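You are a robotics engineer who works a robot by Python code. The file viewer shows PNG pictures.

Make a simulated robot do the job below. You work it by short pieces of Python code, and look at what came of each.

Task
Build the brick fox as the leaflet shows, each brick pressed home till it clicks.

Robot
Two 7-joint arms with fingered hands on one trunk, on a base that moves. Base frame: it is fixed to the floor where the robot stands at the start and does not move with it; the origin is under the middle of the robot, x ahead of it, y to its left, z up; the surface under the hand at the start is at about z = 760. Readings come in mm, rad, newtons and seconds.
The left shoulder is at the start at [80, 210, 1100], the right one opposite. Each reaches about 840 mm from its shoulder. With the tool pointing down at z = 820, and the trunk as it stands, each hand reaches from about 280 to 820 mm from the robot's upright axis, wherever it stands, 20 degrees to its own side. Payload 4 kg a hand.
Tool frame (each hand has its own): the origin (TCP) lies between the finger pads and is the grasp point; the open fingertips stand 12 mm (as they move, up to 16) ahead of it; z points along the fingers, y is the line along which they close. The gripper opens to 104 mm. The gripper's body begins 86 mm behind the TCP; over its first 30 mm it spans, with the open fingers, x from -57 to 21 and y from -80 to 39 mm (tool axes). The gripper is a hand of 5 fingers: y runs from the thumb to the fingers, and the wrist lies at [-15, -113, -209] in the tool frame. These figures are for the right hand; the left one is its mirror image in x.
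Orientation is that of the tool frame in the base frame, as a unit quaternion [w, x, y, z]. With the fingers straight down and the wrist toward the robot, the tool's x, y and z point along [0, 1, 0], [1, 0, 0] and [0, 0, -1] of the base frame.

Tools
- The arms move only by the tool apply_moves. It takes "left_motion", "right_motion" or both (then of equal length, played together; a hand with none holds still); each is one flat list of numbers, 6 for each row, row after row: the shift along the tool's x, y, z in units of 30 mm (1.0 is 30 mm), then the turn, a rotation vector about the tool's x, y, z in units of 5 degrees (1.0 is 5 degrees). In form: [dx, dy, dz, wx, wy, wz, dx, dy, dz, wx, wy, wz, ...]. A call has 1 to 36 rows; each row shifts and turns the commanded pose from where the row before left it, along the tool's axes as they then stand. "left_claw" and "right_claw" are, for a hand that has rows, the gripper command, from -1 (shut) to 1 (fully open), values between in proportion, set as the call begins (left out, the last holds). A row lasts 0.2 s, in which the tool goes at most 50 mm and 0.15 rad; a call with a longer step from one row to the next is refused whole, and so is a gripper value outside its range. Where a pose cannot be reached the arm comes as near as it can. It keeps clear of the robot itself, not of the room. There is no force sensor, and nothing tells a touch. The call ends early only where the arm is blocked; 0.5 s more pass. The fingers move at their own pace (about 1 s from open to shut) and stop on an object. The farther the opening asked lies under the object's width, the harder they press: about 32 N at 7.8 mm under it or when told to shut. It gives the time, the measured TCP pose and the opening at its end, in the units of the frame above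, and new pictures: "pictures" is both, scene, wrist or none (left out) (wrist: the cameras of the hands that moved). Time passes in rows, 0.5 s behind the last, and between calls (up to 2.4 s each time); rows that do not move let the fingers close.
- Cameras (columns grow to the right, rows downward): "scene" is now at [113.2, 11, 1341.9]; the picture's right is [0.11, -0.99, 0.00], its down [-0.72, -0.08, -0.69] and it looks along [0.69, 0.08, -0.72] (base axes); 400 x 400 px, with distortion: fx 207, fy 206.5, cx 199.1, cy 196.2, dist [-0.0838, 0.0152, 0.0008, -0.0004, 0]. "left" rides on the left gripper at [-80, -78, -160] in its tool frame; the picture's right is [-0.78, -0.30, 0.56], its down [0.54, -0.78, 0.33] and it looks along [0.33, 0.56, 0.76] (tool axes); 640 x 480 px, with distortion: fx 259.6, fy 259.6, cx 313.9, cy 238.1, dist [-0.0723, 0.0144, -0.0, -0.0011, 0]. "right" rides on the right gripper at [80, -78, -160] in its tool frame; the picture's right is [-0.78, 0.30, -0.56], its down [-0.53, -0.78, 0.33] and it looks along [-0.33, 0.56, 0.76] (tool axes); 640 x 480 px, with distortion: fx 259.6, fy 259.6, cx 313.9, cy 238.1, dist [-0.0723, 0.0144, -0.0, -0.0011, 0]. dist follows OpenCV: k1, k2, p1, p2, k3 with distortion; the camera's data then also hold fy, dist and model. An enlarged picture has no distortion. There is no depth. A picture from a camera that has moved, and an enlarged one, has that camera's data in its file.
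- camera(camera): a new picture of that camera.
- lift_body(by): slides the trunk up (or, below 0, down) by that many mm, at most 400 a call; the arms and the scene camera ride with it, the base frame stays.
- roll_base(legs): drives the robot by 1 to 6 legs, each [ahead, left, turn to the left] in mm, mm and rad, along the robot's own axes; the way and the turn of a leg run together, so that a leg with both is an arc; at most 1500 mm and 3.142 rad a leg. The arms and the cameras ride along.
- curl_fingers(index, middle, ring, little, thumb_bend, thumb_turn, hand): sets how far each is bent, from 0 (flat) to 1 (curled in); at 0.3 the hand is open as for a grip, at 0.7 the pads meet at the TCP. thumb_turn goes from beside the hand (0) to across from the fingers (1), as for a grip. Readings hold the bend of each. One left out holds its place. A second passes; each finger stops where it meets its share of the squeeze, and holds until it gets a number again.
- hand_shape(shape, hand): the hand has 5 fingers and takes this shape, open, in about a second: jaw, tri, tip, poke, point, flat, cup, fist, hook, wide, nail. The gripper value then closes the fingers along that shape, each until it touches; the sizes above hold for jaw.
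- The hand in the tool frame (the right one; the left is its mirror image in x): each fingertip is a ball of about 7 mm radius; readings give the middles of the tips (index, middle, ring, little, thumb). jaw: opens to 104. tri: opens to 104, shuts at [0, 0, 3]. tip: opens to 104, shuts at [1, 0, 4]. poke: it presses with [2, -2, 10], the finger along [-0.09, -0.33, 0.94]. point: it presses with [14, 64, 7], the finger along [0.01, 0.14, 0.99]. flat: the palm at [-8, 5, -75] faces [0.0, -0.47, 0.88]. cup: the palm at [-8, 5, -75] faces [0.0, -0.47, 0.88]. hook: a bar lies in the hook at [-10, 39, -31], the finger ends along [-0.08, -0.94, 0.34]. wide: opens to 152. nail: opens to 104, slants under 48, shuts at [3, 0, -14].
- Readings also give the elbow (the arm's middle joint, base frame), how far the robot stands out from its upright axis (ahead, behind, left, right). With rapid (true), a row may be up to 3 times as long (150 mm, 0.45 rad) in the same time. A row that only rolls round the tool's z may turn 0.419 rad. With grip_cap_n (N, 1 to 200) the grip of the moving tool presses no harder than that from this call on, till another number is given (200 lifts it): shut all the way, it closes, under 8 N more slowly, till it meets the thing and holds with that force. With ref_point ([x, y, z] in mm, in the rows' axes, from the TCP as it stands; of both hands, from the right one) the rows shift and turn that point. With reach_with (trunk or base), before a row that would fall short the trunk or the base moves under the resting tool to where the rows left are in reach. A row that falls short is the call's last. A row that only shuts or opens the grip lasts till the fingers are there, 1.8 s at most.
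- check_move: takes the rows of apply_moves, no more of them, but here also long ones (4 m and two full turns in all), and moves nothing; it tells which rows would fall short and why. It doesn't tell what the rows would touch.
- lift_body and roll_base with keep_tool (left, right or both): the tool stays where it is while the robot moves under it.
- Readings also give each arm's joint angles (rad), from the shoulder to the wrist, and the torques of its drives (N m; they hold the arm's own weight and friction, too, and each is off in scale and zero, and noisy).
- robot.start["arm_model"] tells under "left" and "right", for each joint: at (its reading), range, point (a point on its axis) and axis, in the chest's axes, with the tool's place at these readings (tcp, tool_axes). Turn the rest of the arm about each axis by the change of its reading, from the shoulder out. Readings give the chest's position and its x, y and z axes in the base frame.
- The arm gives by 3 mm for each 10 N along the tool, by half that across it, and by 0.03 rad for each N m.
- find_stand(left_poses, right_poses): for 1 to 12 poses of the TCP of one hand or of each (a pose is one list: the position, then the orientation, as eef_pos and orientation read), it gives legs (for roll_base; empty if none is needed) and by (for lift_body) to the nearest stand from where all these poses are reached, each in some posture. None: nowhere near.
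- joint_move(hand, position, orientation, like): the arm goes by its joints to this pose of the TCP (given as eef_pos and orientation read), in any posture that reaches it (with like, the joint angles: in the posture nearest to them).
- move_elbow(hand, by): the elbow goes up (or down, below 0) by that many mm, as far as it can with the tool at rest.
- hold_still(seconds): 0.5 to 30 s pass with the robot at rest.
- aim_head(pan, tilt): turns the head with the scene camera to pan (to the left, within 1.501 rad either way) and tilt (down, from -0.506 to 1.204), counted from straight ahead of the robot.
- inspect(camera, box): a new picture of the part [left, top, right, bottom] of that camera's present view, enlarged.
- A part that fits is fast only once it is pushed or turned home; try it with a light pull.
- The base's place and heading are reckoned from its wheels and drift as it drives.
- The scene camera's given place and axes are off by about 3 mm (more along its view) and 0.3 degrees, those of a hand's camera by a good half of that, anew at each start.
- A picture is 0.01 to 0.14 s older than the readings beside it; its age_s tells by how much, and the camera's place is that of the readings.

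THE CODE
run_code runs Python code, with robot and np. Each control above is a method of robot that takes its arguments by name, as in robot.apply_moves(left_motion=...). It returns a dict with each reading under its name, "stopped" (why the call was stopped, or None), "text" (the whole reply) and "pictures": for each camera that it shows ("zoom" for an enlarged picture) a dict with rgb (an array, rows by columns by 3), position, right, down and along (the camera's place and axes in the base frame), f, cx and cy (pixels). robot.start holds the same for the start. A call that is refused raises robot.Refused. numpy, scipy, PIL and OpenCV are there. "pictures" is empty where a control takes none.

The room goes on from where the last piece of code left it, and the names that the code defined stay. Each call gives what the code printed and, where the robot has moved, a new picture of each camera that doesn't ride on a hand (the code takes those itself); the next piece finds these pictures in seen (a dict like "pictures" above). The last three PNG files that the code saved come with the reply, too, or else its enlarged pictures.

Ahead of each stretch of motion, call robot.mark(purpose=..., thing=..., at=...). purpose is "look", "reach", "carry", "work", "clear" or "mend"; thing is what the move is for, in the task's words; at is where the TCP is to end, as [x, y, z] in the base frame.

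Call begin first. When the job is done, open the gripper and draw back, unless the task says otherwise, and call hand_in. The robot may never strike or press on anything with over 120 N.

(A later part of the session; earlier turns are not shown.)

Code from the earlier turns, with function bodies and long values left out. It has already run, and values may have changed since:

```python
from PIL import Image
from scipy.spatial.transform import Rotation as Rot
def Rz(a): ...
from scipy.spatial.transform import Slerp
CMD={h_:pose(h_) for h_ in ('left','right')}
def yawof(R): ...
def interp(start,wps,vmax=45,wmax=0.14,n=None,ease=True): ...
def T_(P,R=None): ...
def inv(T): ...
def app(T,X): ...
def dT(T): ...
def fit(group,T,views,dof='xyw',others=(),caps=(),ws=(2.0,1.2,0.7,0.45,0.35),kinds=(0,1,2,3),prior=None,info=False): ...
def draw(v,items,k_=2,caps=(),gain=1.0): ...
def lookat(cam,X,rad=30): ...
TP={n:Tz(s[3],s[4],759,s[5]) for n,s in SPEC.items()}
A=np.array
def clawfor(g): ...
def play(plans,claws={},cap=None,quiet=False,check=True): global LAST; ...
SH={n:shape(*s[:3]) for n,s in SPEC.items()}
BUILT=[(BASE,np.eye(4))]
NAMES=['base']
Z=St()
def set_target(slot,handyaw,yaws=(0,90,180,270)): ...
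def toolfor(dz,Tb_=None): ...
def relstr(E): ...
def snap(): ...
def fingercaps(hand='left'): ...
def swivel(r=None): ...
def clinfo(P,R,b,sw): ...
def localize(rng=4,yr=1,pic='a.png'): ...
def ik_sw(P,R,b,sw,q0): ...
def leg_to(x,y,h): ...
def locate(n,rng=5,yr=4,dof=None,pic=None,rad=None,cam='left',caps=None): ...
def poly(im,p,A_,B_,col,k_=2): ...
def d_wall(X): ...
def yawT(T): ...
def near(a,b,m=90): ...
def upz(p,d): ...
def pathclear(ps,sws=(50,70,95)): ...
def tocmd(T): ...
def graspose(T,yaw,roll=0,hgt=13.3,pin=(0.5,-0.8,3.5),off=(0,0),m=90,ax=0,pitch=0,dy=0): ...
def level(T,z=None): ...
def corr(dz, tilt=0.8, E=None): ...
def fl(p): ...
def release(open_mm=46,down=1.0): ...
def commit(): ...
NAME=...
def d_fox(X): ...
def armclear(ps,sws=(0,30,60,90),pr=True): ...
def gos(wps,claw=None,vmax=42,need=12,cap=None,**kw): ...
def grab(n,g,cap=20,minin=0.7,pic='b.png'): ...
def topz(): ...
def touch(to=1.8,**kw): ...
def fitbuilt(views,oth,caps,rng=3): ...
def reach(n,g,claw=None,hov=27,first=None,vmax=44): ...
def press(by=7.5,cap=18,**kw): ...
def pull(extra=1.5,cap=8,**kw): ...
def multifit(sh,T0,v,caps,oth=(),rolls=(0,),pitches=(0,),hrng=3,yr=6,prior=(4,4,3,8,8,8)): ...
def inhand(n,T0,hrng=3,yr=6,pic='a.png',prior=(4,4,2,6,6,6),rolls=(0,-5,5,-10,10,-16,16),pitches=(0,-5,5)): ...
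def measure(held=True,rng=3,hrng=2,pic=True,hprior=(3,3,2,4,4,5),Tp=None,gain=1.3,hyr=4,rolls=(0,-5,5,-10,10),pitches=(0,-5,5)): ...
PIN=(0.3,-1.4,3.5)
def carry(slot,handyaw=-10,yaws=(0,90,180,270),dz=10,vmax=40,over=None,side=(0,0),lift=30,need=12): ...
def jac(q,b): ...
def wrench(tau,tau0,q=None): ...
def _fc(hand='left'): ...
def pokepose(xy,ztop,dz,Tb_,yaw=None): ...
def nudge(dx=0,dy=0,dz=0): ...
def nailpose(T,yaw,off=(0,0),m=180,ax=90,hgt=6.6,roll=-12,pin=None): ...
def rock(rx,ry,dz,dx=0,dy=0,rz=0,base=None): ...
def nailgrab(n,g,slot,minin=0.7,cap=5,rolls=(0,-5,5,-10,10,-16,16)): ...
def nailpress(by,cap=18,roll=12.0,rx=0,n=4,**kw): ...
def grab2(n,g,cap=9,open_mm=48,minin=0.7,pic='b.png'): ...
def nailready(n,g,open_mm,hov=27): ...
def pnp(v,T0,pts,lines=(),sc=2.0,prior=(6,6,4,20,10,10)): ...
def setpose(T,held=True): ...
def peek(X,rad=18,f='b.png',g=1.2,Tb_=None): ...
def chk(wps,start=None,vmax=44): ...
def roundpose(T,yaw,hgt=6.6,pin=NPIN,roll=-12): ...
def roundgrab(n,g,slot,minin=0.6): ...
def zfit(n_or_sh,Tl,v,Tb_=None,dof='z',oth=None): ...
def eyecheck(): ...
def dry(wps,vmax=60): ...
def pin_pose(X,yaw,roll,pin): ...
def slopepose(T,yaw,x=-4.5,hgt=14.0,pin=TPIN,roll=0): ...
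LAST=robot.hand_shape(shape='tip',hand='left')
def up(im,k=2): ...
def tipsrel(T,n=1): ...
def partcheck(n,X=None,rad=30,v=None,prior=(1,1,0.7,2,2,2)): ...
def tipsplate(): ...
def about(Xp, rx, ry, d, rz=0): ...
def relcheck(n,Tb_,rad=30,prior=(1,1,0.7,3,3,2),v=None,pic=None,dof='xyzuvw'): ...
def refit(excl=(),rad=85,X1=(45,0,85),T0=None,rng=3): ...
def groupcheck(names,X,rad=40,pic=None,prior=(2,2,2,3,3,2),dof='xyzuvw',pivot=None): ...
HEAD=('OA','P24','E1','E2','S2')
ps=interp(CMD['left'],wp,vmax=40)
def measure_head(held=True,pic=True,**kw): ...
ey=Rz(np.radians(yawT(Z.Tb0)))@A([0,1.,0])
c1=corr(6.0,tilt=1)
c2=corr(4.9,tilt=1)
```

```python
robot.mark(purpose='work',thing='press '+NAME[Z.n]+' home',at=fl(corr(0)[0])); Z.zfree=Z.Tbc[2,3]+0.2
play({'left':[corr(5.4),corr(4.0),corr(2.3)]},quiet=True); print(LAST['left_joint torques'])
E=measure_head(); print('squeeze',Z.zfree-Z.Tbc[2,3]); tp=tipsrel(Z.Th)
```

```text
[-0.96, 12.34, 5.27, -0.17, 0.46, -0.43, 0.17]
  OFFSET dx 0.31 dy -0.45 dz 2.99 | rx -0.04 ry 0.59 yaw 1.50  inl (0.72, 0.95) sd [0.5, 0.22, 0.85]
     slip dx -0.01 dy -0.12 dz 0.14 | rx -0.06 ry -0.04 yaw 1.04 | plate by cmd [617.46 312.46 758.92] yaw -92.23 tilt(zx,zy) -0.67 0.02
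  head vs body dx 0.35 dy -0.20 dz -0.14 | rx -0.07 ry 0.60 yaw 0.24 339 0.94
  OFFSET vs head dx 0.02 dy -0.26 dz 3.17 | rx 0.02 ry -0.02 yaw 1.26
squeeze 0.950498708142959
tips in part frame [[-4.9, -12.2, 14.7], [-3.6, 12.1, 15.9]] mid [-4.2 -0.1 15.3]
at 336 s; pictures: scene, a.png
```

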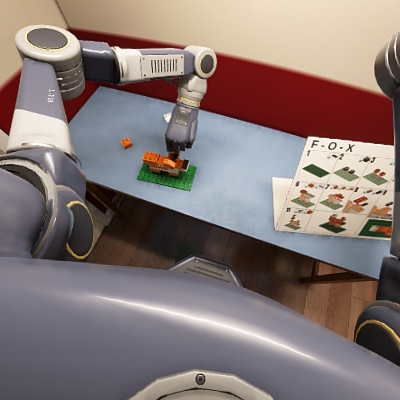

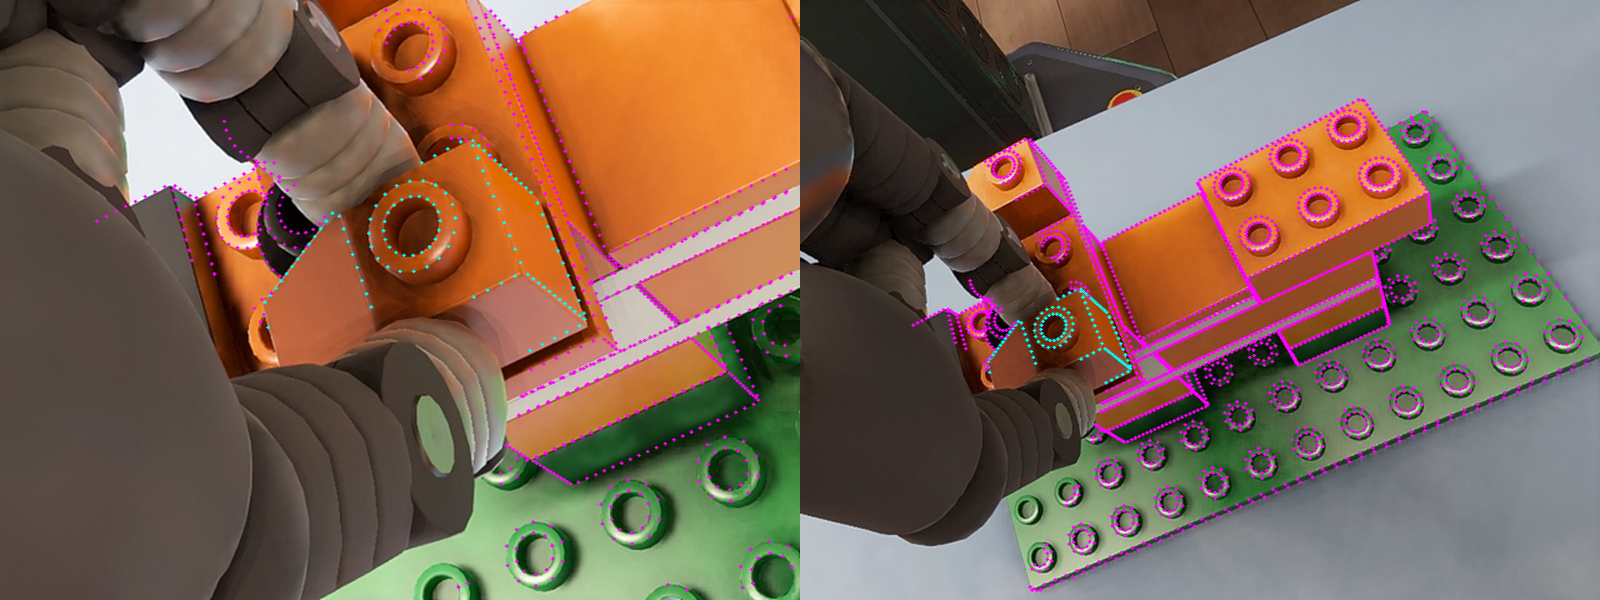

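```python
play({'left':[rock(0,0.8,-2.3,rz=-0.4),rock(0,1.6,-4.7,rz=-0.8),rock(0,2.2,-7.0,rz=-1.0)]},{'left':-1},cap=11,quiet=True); print(LAST['left_joint torques'])
E=measure_head(hrng=3); print('squeeze',Z.zfree-Z.Tbc[2,3]); tp=tipsrel(Z.Th)
v=peek([24,26,104],rad=20)
```

```text
[-1.46, 9.96, 4.41, -0.31, 0.21, 0.35, -0.02]
  OFFSET dx 0.08 dy -1.01 dz -1.01 | rx -2.42 ry 1.34 yaw 0.22  inl (0.76, 0.94) sd [0.53, 0.2, 0.88]
     slip dx -0.01 dy -0.71 dz 0.26 | rx -2.54 ry -1.38 yaw -0.19 | plate by cmd [616.94 312.28 756.26] yaw -92.10 tilt(zx,zy) -0.53 -0.03
  head vs body dx 0.06 dy 0.08 dz -0.03 | rx 0.12 ry 0.36 yaw 0.35 337 0.9
  OFFSET vs head dx 0.16 dy -1.10 dz -1.03 | rx -2.53 ry 0.99 yaw -0.14
squeeze 3.6102886053414522
tips in part frame [[-5.0, -11.9, 15.8], [-3.2, 12.1, 16.2]] mid [-4.1  0.1 16. ]
at 337 s; pictures: scene, a.png, b.png
```

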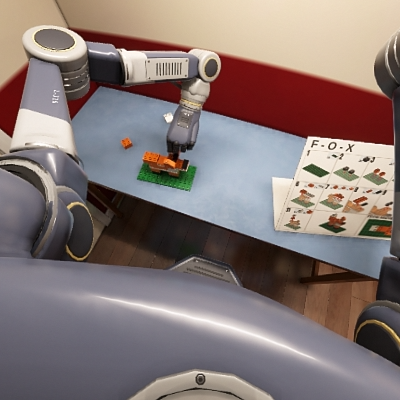

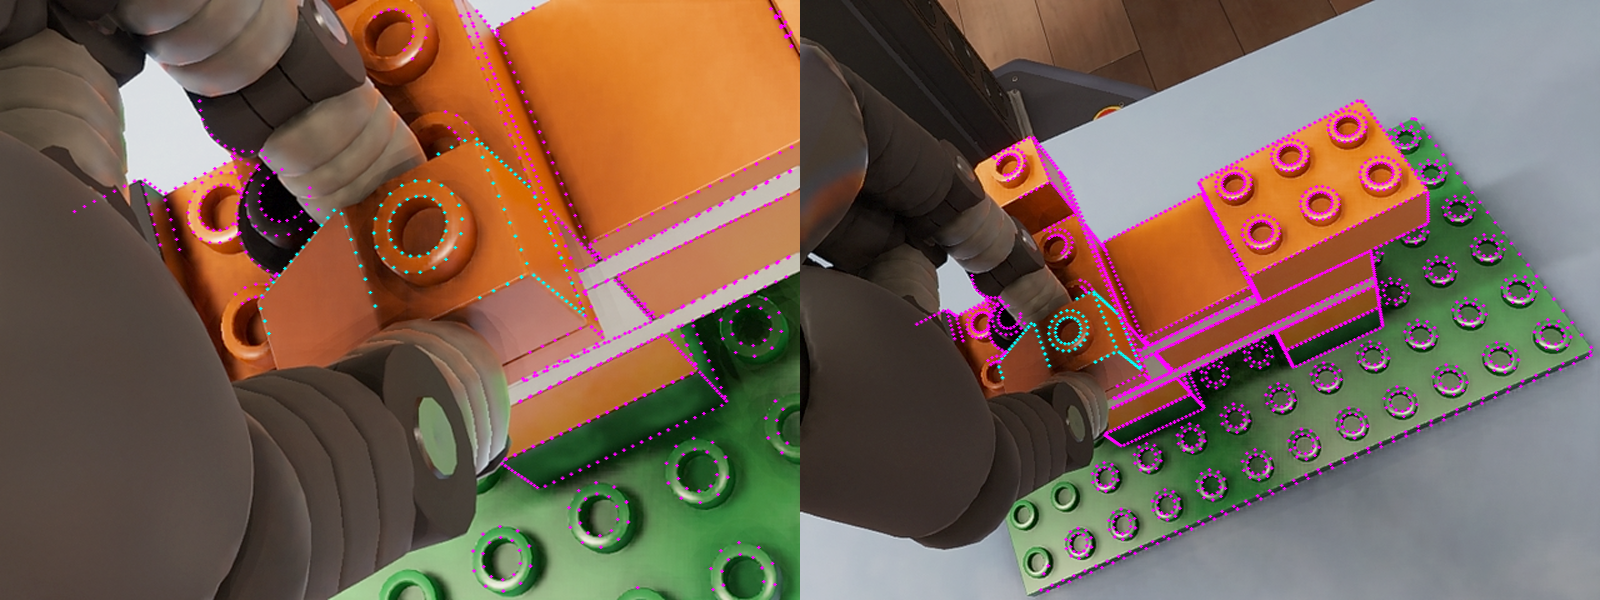

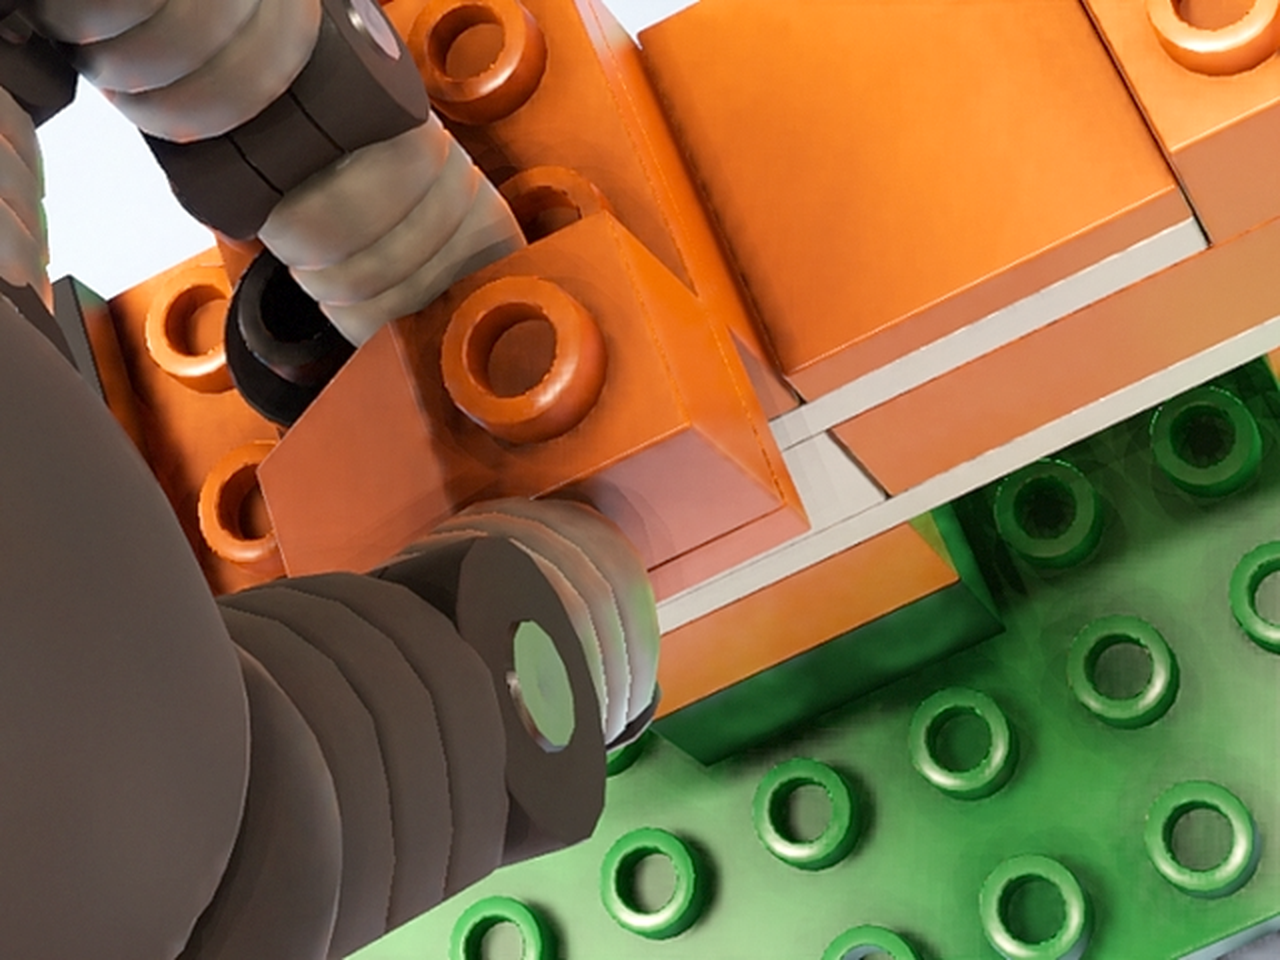

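```python
def nomfit(n,Tl,Tb_,rad=26,pic=None,prior=(1,1,1,3,3,2),dof='xyzuvw',ws=(0.7,0.5,0.35,0.3,0.3)):
    sh_=SH[n]; v=lookat('left',app(Tb_,Tl[:3,3]+[0,0,sh_['h']/2]),rad); ob=[(s,Tb_@T) for (s,T),m in zip(BUILT,NAMES) if m!=n]; caps=fingercaps()
    T=fit(sh_,Tb_@Tl,[v],dof,others=ob,caps=caps,prior=prior,ws=ws)
    print(n,relstr(inv(Tb_@T_(Tl[:3,3]))@T@inv(T_([0,0,0],Tl[:3,:3]))),fit.q)
    if pic: Image.fromarray(draw(v,[(sh_,T)],k_=2,caps=caps,gain=1.3)).save(pic)
    return T
T=nomfit('S1',Z.Tl,Z.Thead,pic='a.png'); nomfit('S1',Z.Tl,Z.Thead,dof='zuv'); Z.H=inv(Z.tT)@T
```

```text
S1 dx 0.12 dy -0.44 dz 0.00 | rx -2.18 ry 0.52 yaw 0.35 {'n': 121, 'inl': 0.9, 'med': 0.05, 'sd': [0.41, 0.16, 0.66, 0.32, 0.51, 0.41]}
S1 dx -0.00 dy 0.00 dz 0.45 | rx -1.50 ry 0.58 yaw -0.01 {'n': 123, 'inl': 0.95, 'med': 0.067, 'sd': [0.27, 0.2, 0.36]}
at 337 s; pictures: a.png
```

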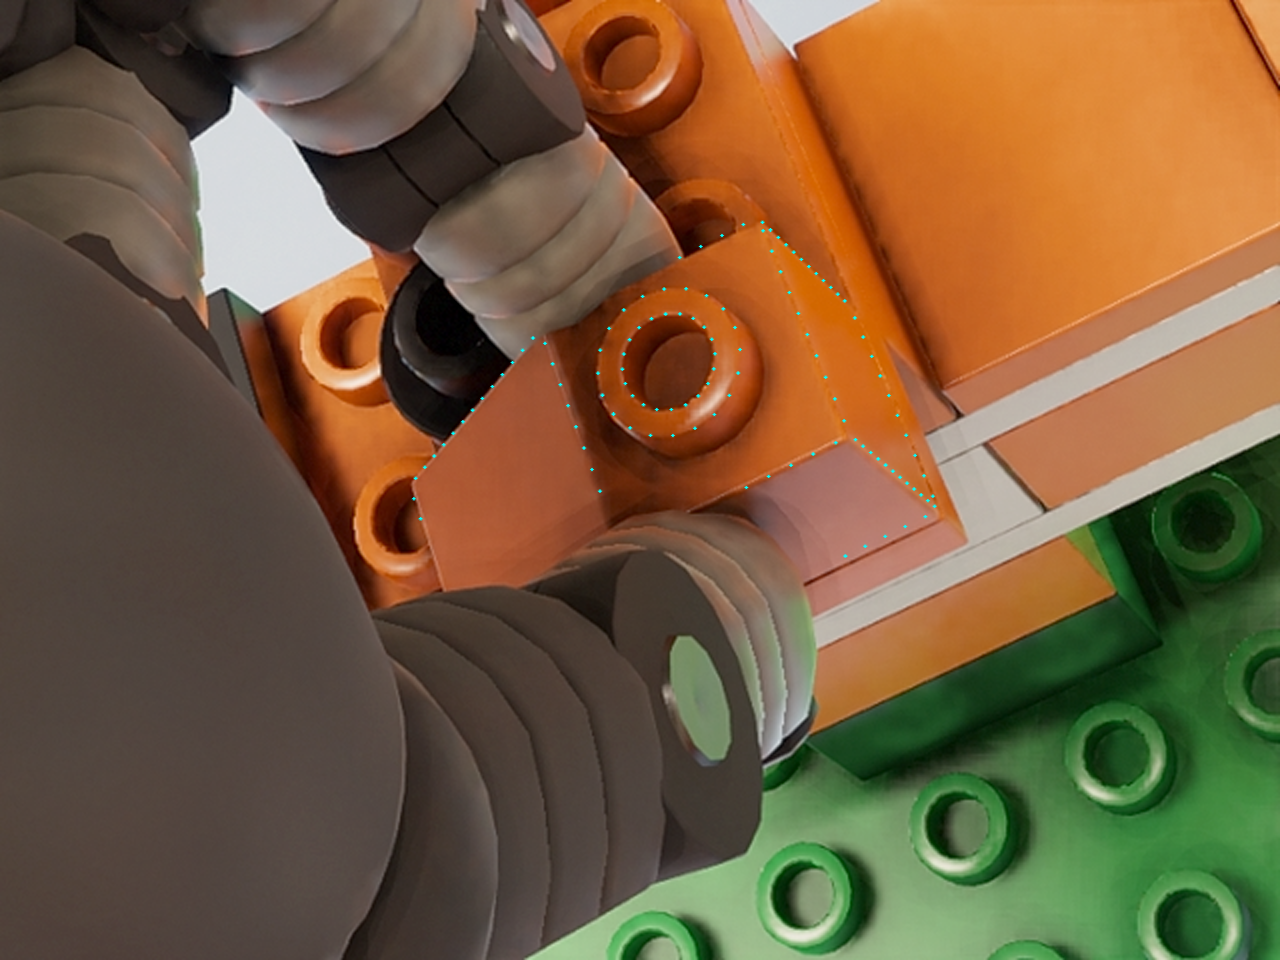

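```python
play({'left':[rock(1.0,0.3,-0.8),rock(2.0,0.6,-1.7)]},quiet=True); print(LAST['left_joint torques'])
E=measure_head(hrng=1,pic=False,rolls=(0,),pitches=(0,)); print('squeeze',Z.zfree-Z.Tbc[2,3],dT(Z.Tbc))
T=nomfit('S1',Z.Tl,Z.Thead,pic='a.png'); nomfit('S1',Z.Tl,Z.Thead,dof='zuv'); Z.H=inv(Z.tT)@T
v=peek([22,28,102],rad=16)
```

```text
[-1.81, 8.94, 4.31, 0.52, 0.47, 1.58, -0.13]
  OFFSET dx -0.25 dy 0.11 dz 0.56 | rx -0.75 ry 1.31 yaw -0.89  inl (0.76, 0.91) sd [0.41, 0.17, 0.85]
     slip dx 0.44 dy 0.62 dz 0.36 | rx -0.46 ry -0.47 yaw -1.74 | plate by cmd [617.48 310.99 754.11] yaw -92.21 tilt(zx,zy) -0.72 0.30
  head vs body dx 0.07 dy 0.08 dz -0.03 | rx 0.01 ry 0.39 yaw 0.34 343 0.89
  OFFSET vs head dx -0.17 dy 0.03 dz 0.59 | rx -0.75 ry 0.93 yaw -1.23
squeeze 5.757678454559937 [617.48 310.99 754.11] yaw -92.21 tilt(zx,zy) -0.72 0.30
S1 dx 0.13 dy -0.46 dz 0.02 | rx -1.81 ry 0.61 yaw 0.47 {'n': 122, 'inl': 0.86, 'med': 0.049, 'sd': [0.39, 0.16, 0.7, 0.36, 0.51, 0.42]}
S1 dx -0.00 dy 0.00 dz 0.14 | rx -0.64 ry 0.82 yaw -0.00 {'n': 124, 'inl': 0.92, 'med': 0.068, 'sd': [0.29, 0.19, 0.36]}
at 337 s; pictures: scene, a.png, b.png
```

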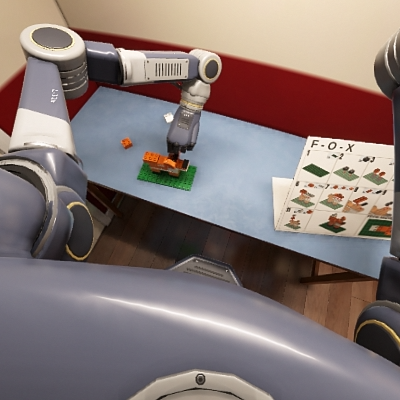

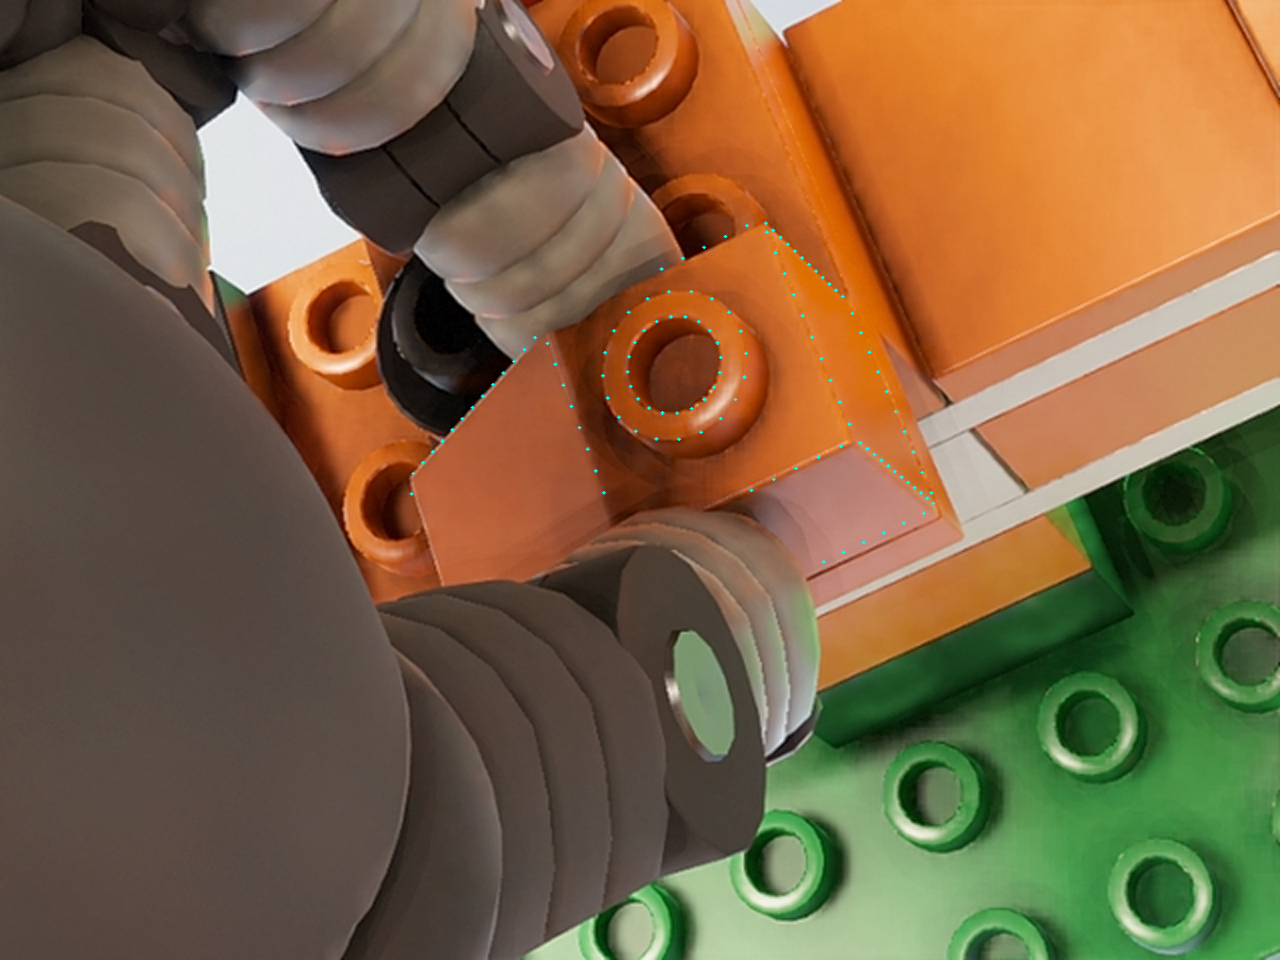

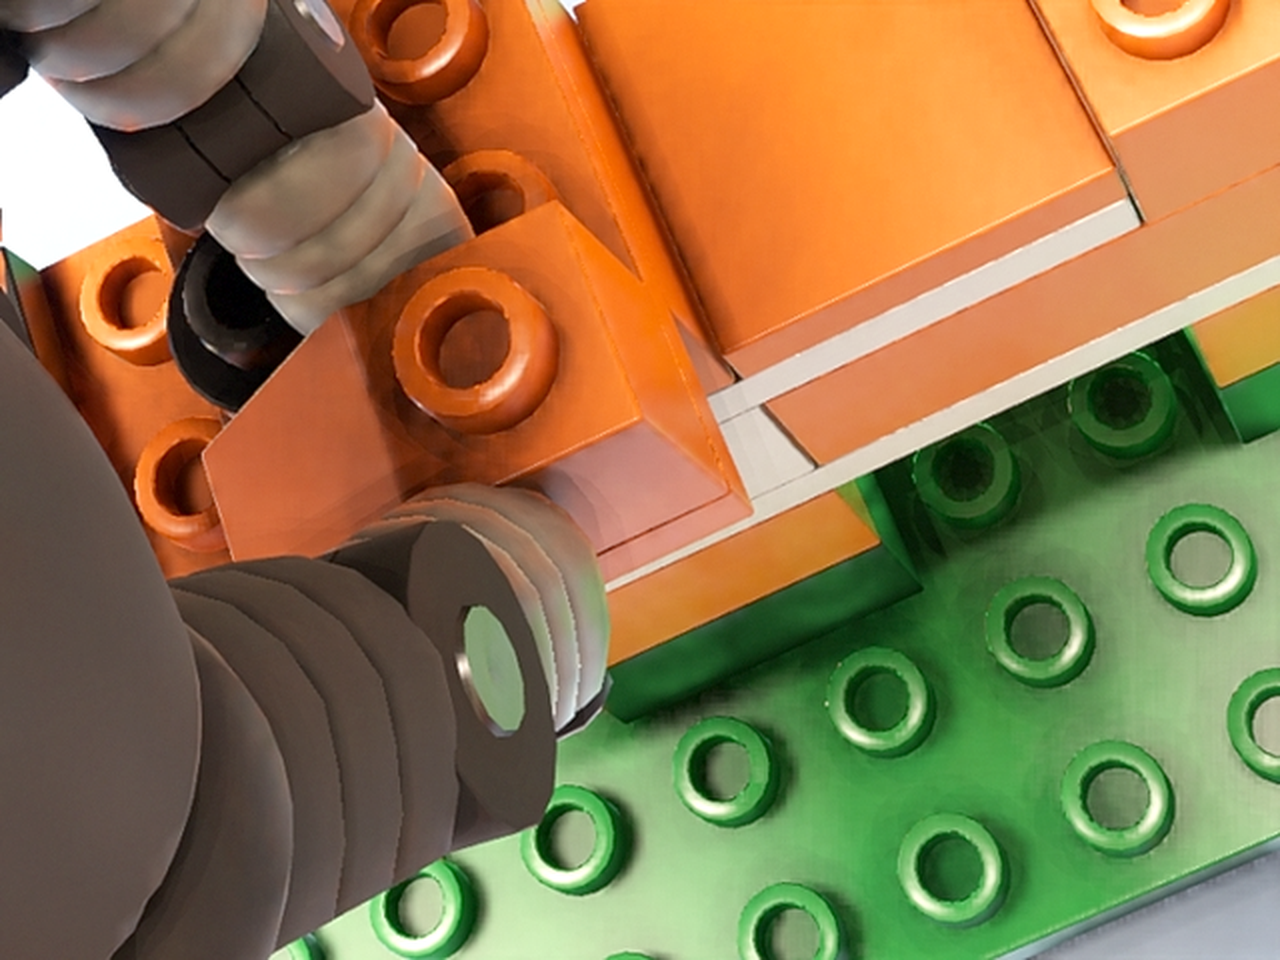

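```python
d=Z.zfree-Z.Tbc[2,3]+0.3
play({'left':[nudge(0,0,d*0.5),nudge(0,0,d)]},{'left':-1},cap=7,quiet=True); print(LAST['left_joint torques'])
E=measure_head(hrng=1,pic=False,rolls=(0,),pitches=(0,)); print('squeeze',Z.zfree-Z.Tbc[2,3]); nomfit('S1',Z.Tl,Z.Thead,dof='zuv')
robot.mark(purpose='clear',thing=NAME[Z.n],at=fl(nudge(0,0,30)[0]))
play({'left':[nudge(0,0,0),nudge(0,0,3),nudge(0,0,13),nudge(0,0,30)]},{'left':clawfor(21)},quiet=True); print(LAST['left_finger_gap'])
E=measure_head(held=False,Tp=Z.Tb0@Z.Tl,hrng=1,rolls=(0,),pitches=(0,),hprior=(2,2,2,3,3,3))
nomfit('S1',Z.Tl,Z.Thead,dof='zuv'); T=nomfit('S1',Z.Tl,Z.Thead)
v=peek([30,24,104],rad=22)
```

```text
[-0.77, 12.75, 5.67, 0.15, 0.56, -0.36, 0.18]
  OFFSET dx 0.07 dy -0.51 dz -0.17 | rx -1.89 ry 1.02 yaw 0.82  inl (0.77, 0.89) sd [0.51, 0.2, 0.91]
     slip dx -0.16 dy -0.38 dz -0.97 | rx -0.07 ry 0.23 yaw -0.15 | plate by cmd [617.34 311.58 759.48] yaw -92.36 tilt(zx,zy) -0.74 0.11
  head vs body dx 0.07 dy 0.09 dz 0.00 | rx 0.05 ry 0.36 yaw 0.29 344 0.89
  OFFSET vs head dx 0.12 dy -0.60 dz -0.19 | rx -1.94 ry 0.67 yaw 0.52
squeeze 0.39226148949239814
S1 dx -0.00 dy 0.00 dz 0.26 | rx -0.64 ry 0.62 yaw -0.01 {'n': 125, 'inl': 0.92, 'med': 0.079, 'sd': [0.31, 0.2, 0.38]}
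20.6
  OFFSET dx 0.01 dy -0.14 dz 0.13 | rx -0.58 ry 1.14 yaw -0.62  inl (0.78, 0.97) sd [0.39, 0.15, 0.96]
     slip - | plate by cmd [617.46 311.50 760.32] yaw -92.39 tilt(zx,zy) -0.53 0.09
  head vs body dx -0.01 dy 0.09 dz 0.07 | rx -0.11 ry 0.26 yaw 0.21 467 0.92
  OFFSET vs head dx 0.10 dy -0.23 dz 0.11 | rx -0.46 ry 0.88 yaw -0.82
S1 dx -0.00 dy 0.00 dz 0.68 | rx -0.61 ry 0.62 yaw -0.00 {'n': 130, 'inl': 0.92, 'med': 0.045, 'sd': [0.28, 0.18, 0.31]}
S1 dx 0.07 dy -0.20 dz 0.08 | rx -0.30 ry 0.84 yaw -0.83 {'n': 130, 'inl': 0.98, 'med': 0.033, 'sd': [0.28, 0.14, 0.7, 0.34, 0.36, 0.38]}
at 340 s; pictures: scene, a.png, b.png
```

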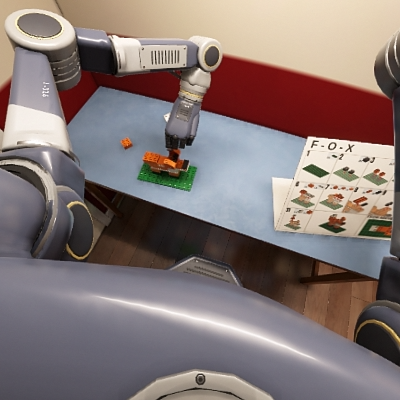

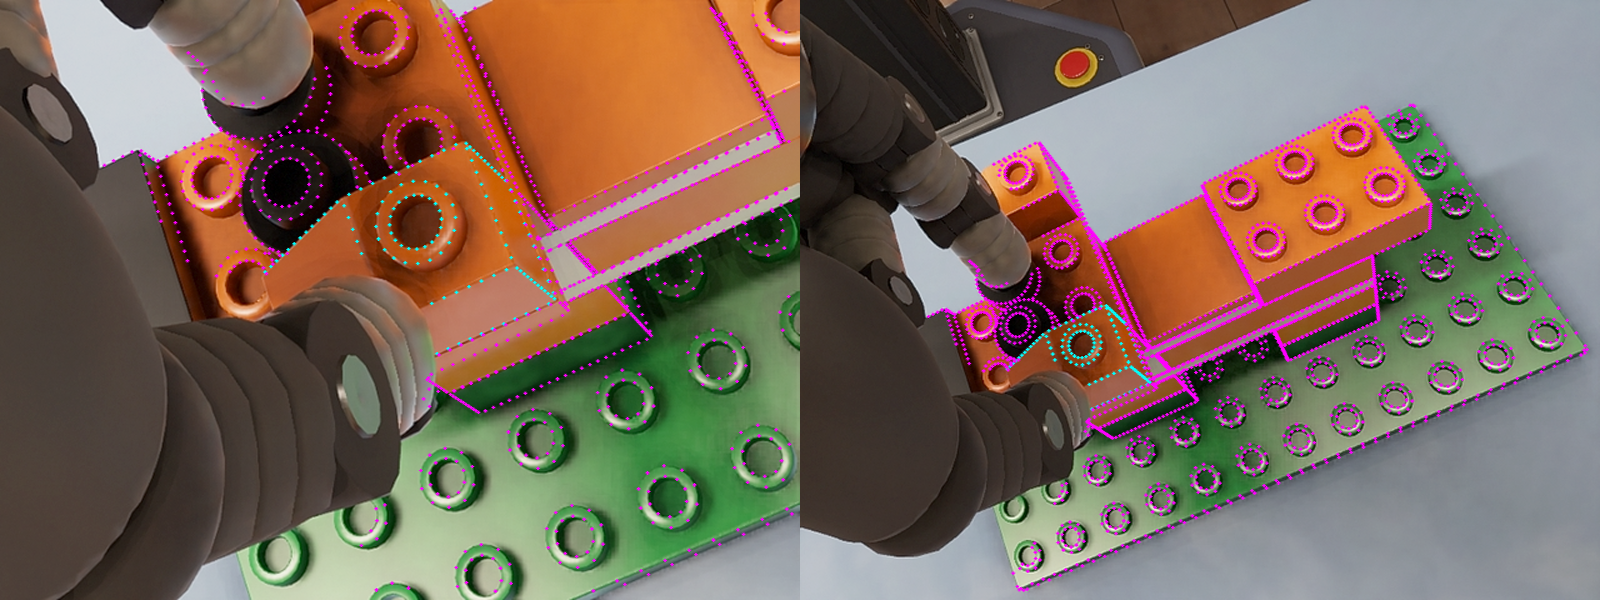

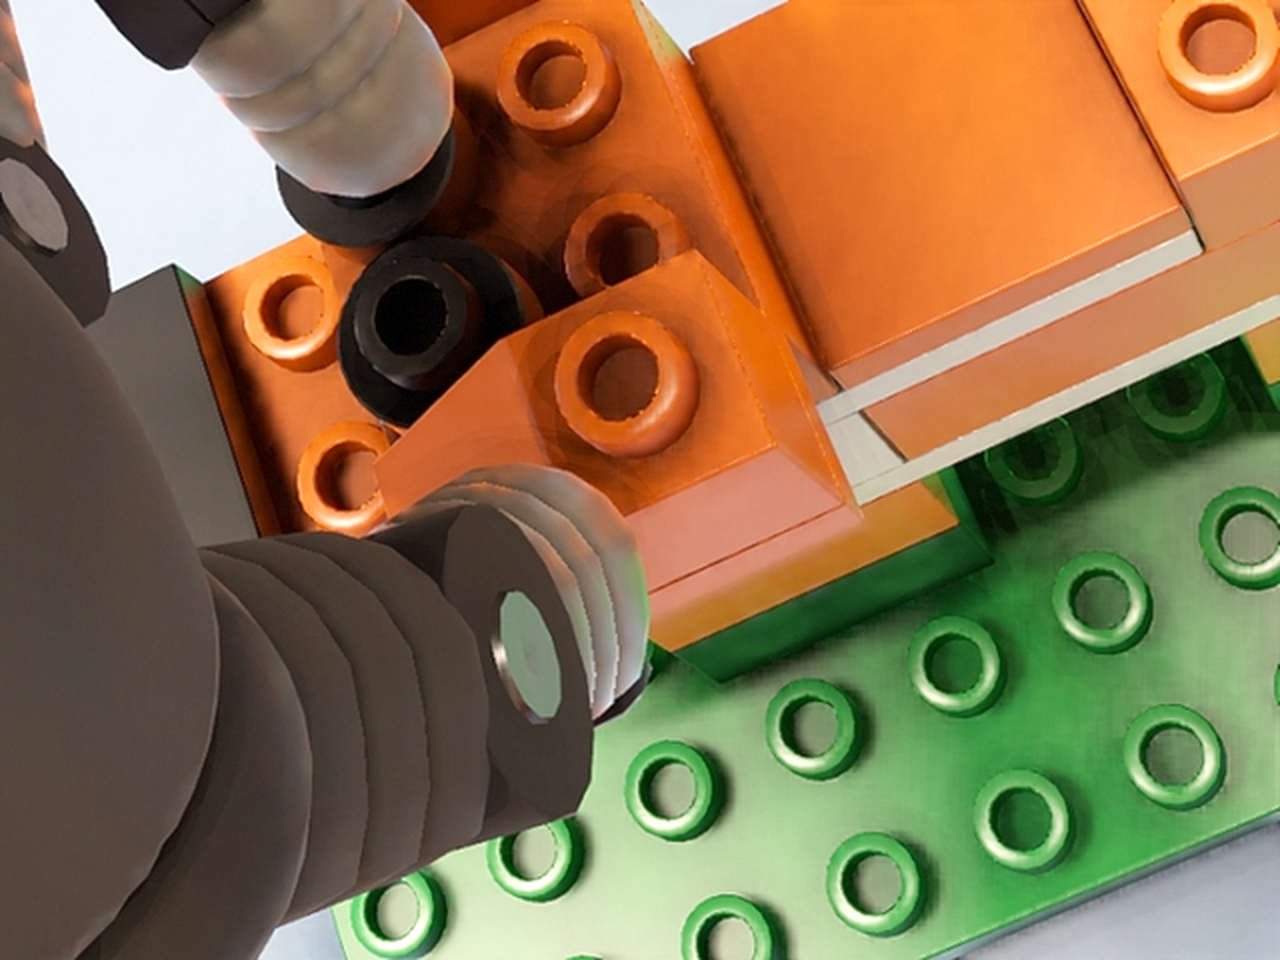

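```python
commit(); HEAD=HEAD+('S1',)
g=graspose(TP['OB'],-30,hgt=12.5,pin=PIN); print(g[0],yawof(g[1]))
robot.mark(purpose='reach',thing=NAME['OB'],at=fl(g[0]))
P0,R0=CMD['left']; sl=Slerp([0,1],Rot.from_matrix([R0,g[1]])); print(P0,[round(yawof(sl(f).as_matrix())) for f in (0,0.25,0.5,0.75,1)])
ps=interp(CMD['left'],[(P0+[18,25,6],sl(0.15).as_matrix()),(A([690,420,895.]),sl(0.6).as_matrix()),(g[0]+[-2,-8,55],sl(0.95).as_matrix()),upz(g,32)],vmax=42)
assert armclear(ps,sws=(30,60,90,120))>20
play({'left':ps},{'left':clawfor(46)},cap=200)
LAST=robot.hand_shape(shape='tri',hand='left'); snap()
TP['OB']=locate('OB',rng=8,yr=6,dof='xyzw',pic='a.png')
```

```text
[705.89419945 499.9301601  775.13250433] -44.54836144977443
[637.21105047 281.0042611  910.94661183] [178, -148, -113, -79, -45]
  clear fox/leaflet/wall/left wall [ 71. 261. 133. 149.]
left t 345.3 P [704.8 501.2 807. ] yaw -44.7 P-cmd [-1.1  1.3 -0.1] rot err [-0.19  0.17 -0.17] gap 44.0 stopped None 
   q [1.342, 1.461, -2.0, 1.218, 2.288, -0.766, -1.201] elbow [359.3, 605.3, 1146.8] chest z 1170.6
OB [708.03 500.27 759.04] yaw 45.20 tilt(zx,zy) 0.00 0.00 inl 0.99 n 322 moved [ 2.9 -0.9 -0.1]
at 346 s; pictures: scene, a.png
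```

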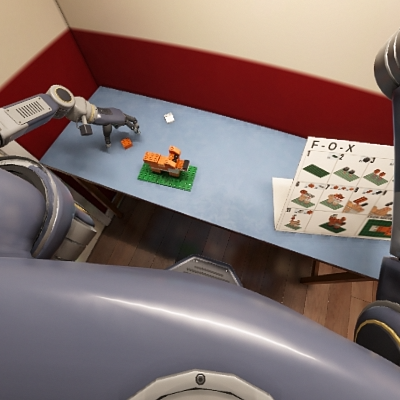

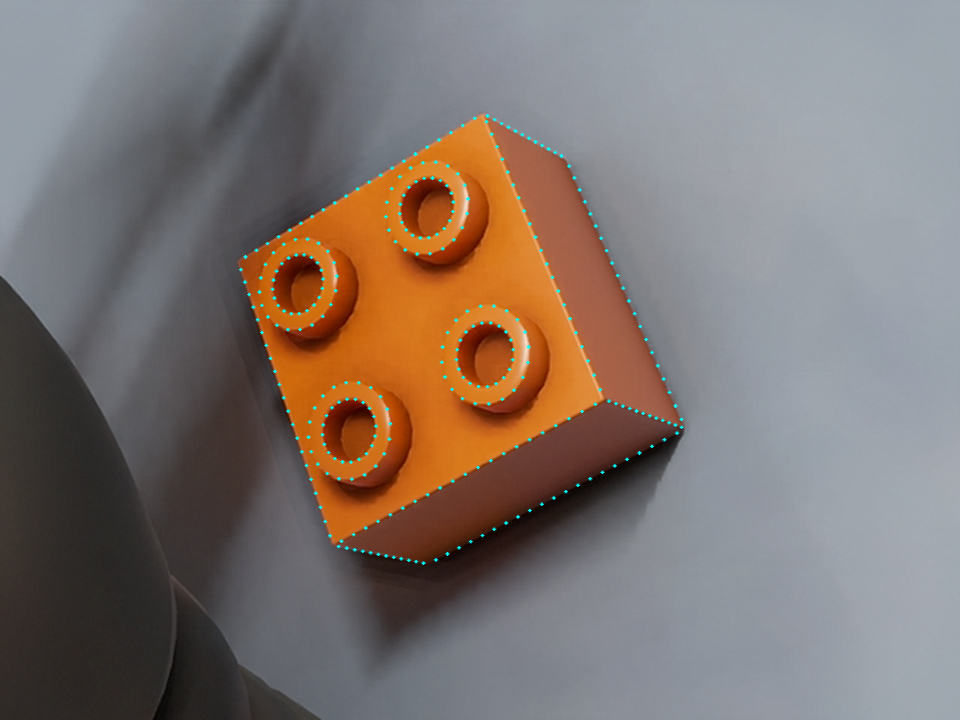

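```python
r=robot.inspect(camera='scene',box=[280,170,400,250]); im=r['pictures']['zoom']['rgb']; print(im.shape)
Image.fromarray(up(im,3)).save('a.png')
import glob,os; print(sorted([f for f in glob.glob('*.png') if not f[0].isdigit()]))
```

```text
(400, 400, 3)
['a.png', 'b.png', 'c.png']
at 348 s; pictures: a.png
```

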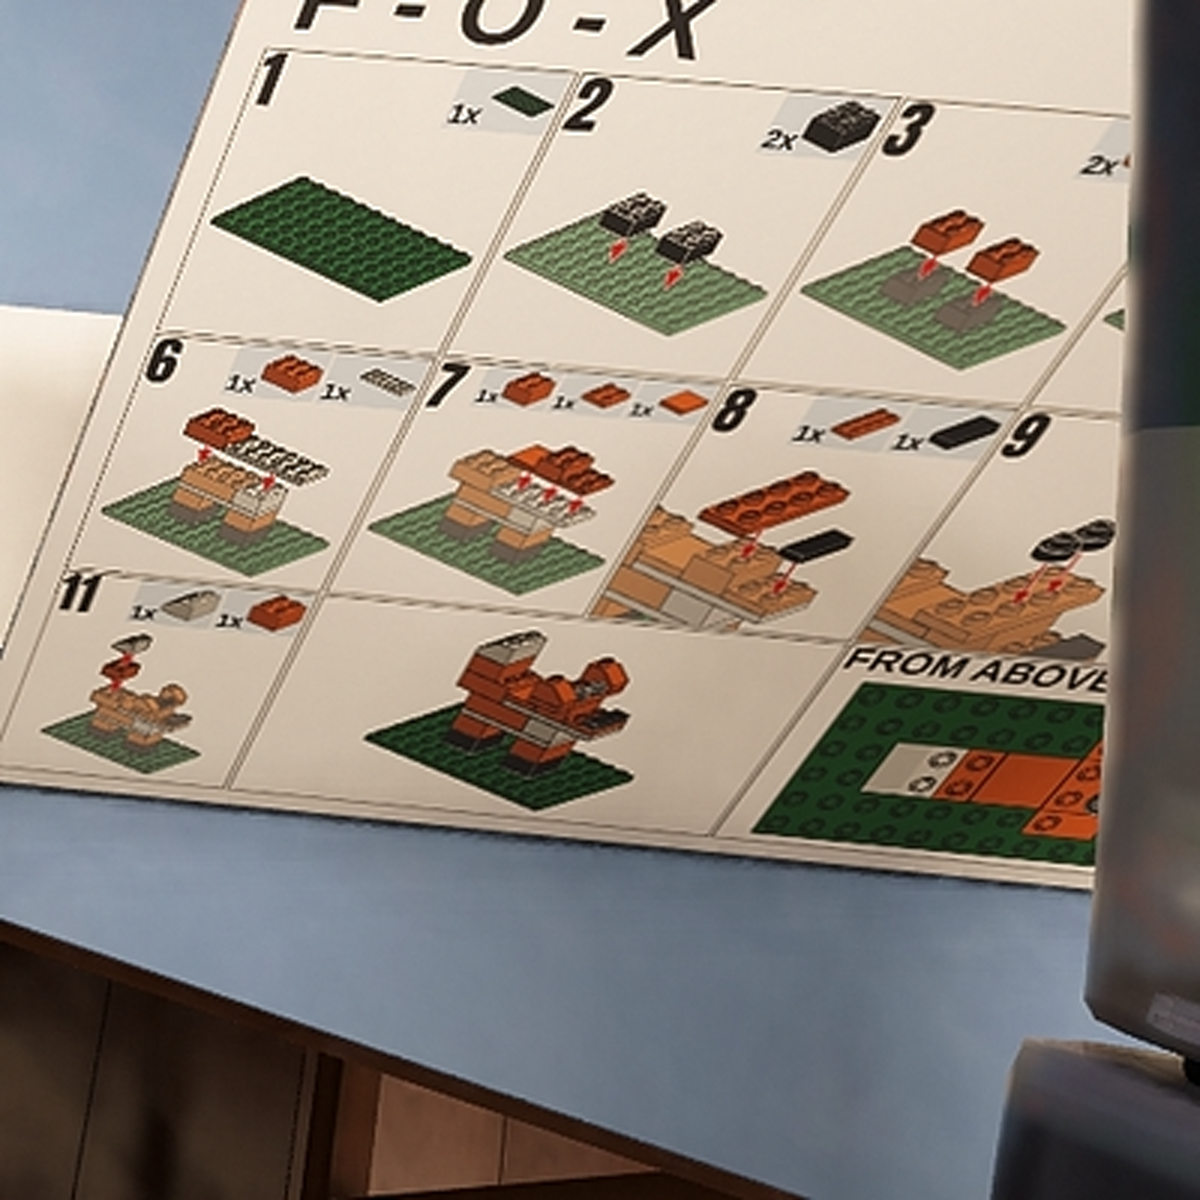

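```python
snap(); g=graspose(tocmd(TP['OB']),-45,hgt=12.5,pin=PIN); print(g[0])
grab2('OB',g)
Z.Tb=Z.Tb0.copy(); set_target('tail',-5); h_=toolfor(11,level(Z.Tb0,759.6)); print(h_[0],yawof(h_[1]))
robot.mark(purpose='carry',thing=NAME['OB']+' to its place on the fox',at=fl(toolfor(0,level(Z.Tb0,759.6))[0]))
P0,R0=CMD['left']; sl=Slerp([0,1],Rot.from_matrix([R0,h_[1]]))
ps=interp(CMD['left'],[(P0+[-2,-3,32],sl(0.05).as_matrix()),(A([665,440,885.]),sl(0.6).as_matrix()),(h_[0]+[4,7,15],h_[1]),h_],vmax=40)
assert armclear(ps,sws=(30,60,90,120))>20
play({'left':ps})
E=measure(rng=6)
```

```text
[710.29480725 499.49173495 776.44624195]
left t 353.0 P [709.7 500.3 776.2] yaw -44.6 P-cmd [-0.6  0.8 -0.2] rot err [-0.09  0.21  0.12] gap 29.0 stopped None 
   q [1.307, 1.386, -2.014, 1.143, 2.281, -0.745, -1.25] elbow [372.5, 600.7, 1124.5] chest z 1171.2
gap 29.0
  held [708.10 499.49 759.60] yaw 46.32 tilt(zx,zy) -0.26 -1.42 inl 1.0 in tool [ 0.35 -1.29 15.97] tips [[-9.0, 20.2, 3.0], [9.5, 19.6, 4.4], [-0.8, -22.5, 2.3]]
[620.52049352 359.53603223 876.19068041] -3.265725666632143
  clear fox/leaflet/wall/left wall [116. 335. 200. 146.]
left t 357.3 P [620.  359.7 876.1] yaw -3.1 P-cmd [-0.5  0.2 -0.1] rot err [-0.24  0.08  0.2 ] gap 28.8 stopped None 
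   q [1.487, 0.321, -1.215, 2.166, 0.415, -1.583, 0.023] elbow [279.7, 406.9, 882.9] chest z 1168.9
  OFFSET dx 4.06 dy 2.88 dz 10.48 | rx -0.23 ry -0.87 yaw -0.40  inl (0.79, 0.99) sd [0.25, 0.16, 0.35]
     slip dx -0.15 dy 0.18 dz 0.04 | rx -0.05 ry 0.09 yaw -0.56 | plate by cmd [614.99 316.90 759.55] yaw -92.54 tilt(zx,zy) -0.31 -0.77
at 357 s; pictures: scene, b.png, a.png
```

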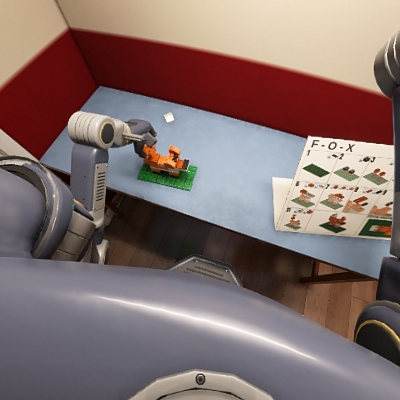

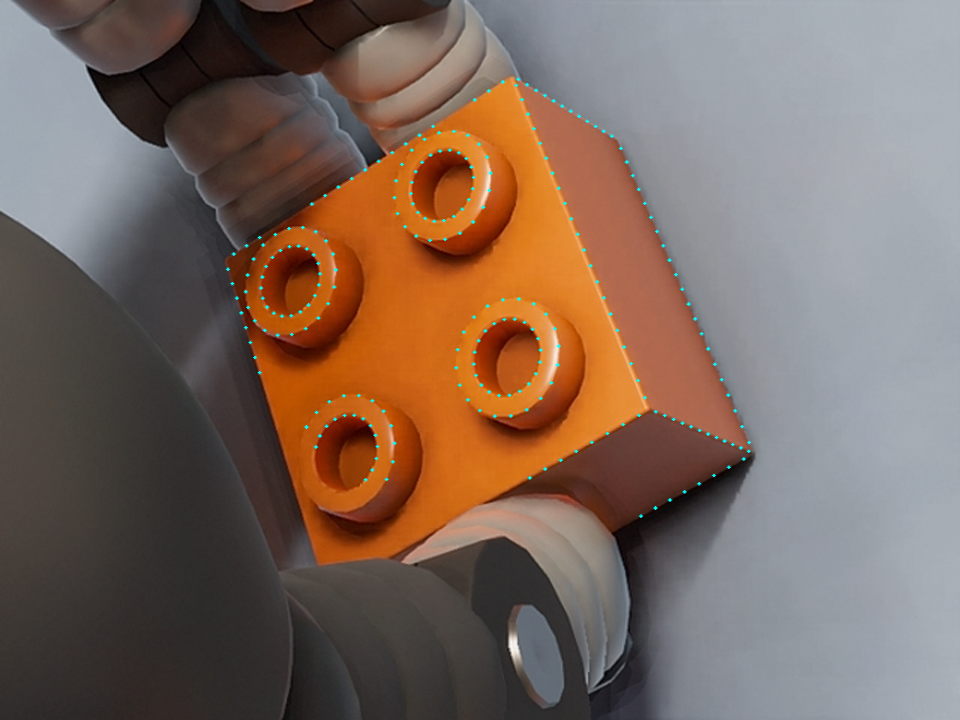

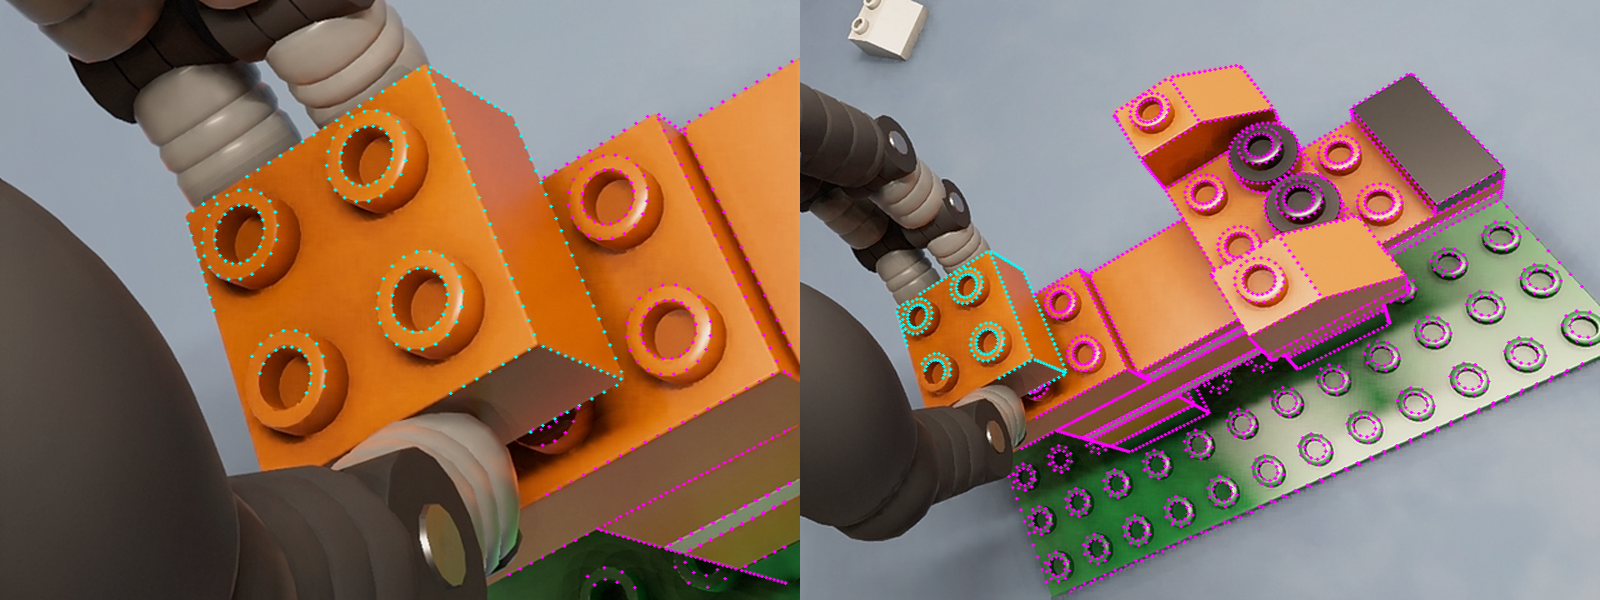

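```python
play({'left':[corr(8.0,tilt=1),corr(5.6,tilt=1)]},quiet=True)
E=measure()
groupcheck(HEAD,[32,0,105],pivot=[32,0,76.8],rad=45); Tg=groupcheck(('OA','P24','E1','E2'),[32,0,105],pivot=[32,0,102.4],rad=45); Th_=Tg@inv(T_([32,0,102.4]))
for n in ('S1','S2','E1','E2'):
    nomfit(n,BUILT[NAMES.index(n)][1],Th_,dof='xyzuvw' if n[0]=='S' else 'uv')
v=peek([32,0,108],rad=36)
```

```text
OFFSET dx 0.05 dy -0.41 dz 5.14 | rx 0.07 ry -0.16 yaw -0.34  inl (0.77, 1.0) sd [0.25, 0.17, 0.35]
     slip dx -0.06 dy -0.03 dz 0.08 | rx -0.15 ry 0.36 yaw 0.08 | plate by cmd [615.85 316.46 760.21] yaw -92.12 tilt(zx,zy) -0.37 -0.58
('OA', 'P24', 'E1', 'E2', 'S2', 'S1') dx -0.25 dy -0.46 dz 0.61 | rx -0.32 ry 0.56 yaw 0.04 {'n': 632, 'inl': 0.9, 'med': 0.083, 'sd': [0.13, 0.09, 0.16, 0.15, 0.13, 0.06]}
('OA', 'P24', 'E1', 'E2') dx -0.01 dy -0.28 dz 0.39 | rx -0.62 ry 0.51 yaw 0.21 {'n': 324, 'inl': 0.94, 'med': 0.062, 'sd': [0.14, 0.04, 0.26, 0.34, 0.42, 0.14]}
S1 dx 0.04 dy 0.25 dz 0.11 | rx 0.46 ry 0.63 yaw -0.57 {'n': 150, 'inl': 0.97, 'med': 0.033, 'sd': [0.32, 0.1, 0.45, 0.33, 0.38, 0.37]}
S2 dx 0.03 dy 0.00 dz -0.16 | rx 0.26 ry -0.41 yaw 0.06 {'n': 158, 'inl': 1.0, 'med': 0.037, 'sd': [0.18, 0.1, 0.45, 0.34, 0.34, 0.3]}
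E1 dx 0.00 dy -0.00 dz 0.00 | rx 0.11 ry -0.24 yaw -0.00 {'n': 95, 'inl': 1.0, 'med': 0.046, 'sd': [0.36, 0.36]}
E2 dx -0.00 dy 0.00 dz 0.00 | rx 0.22 ry 0.26 yaw 0.01 {'n': 77, 'inl': 0.99, 'med': 0.036, 'sd': [0.38, 0.42]}
at 358 s; pictures: scene, a.png, b.png
```

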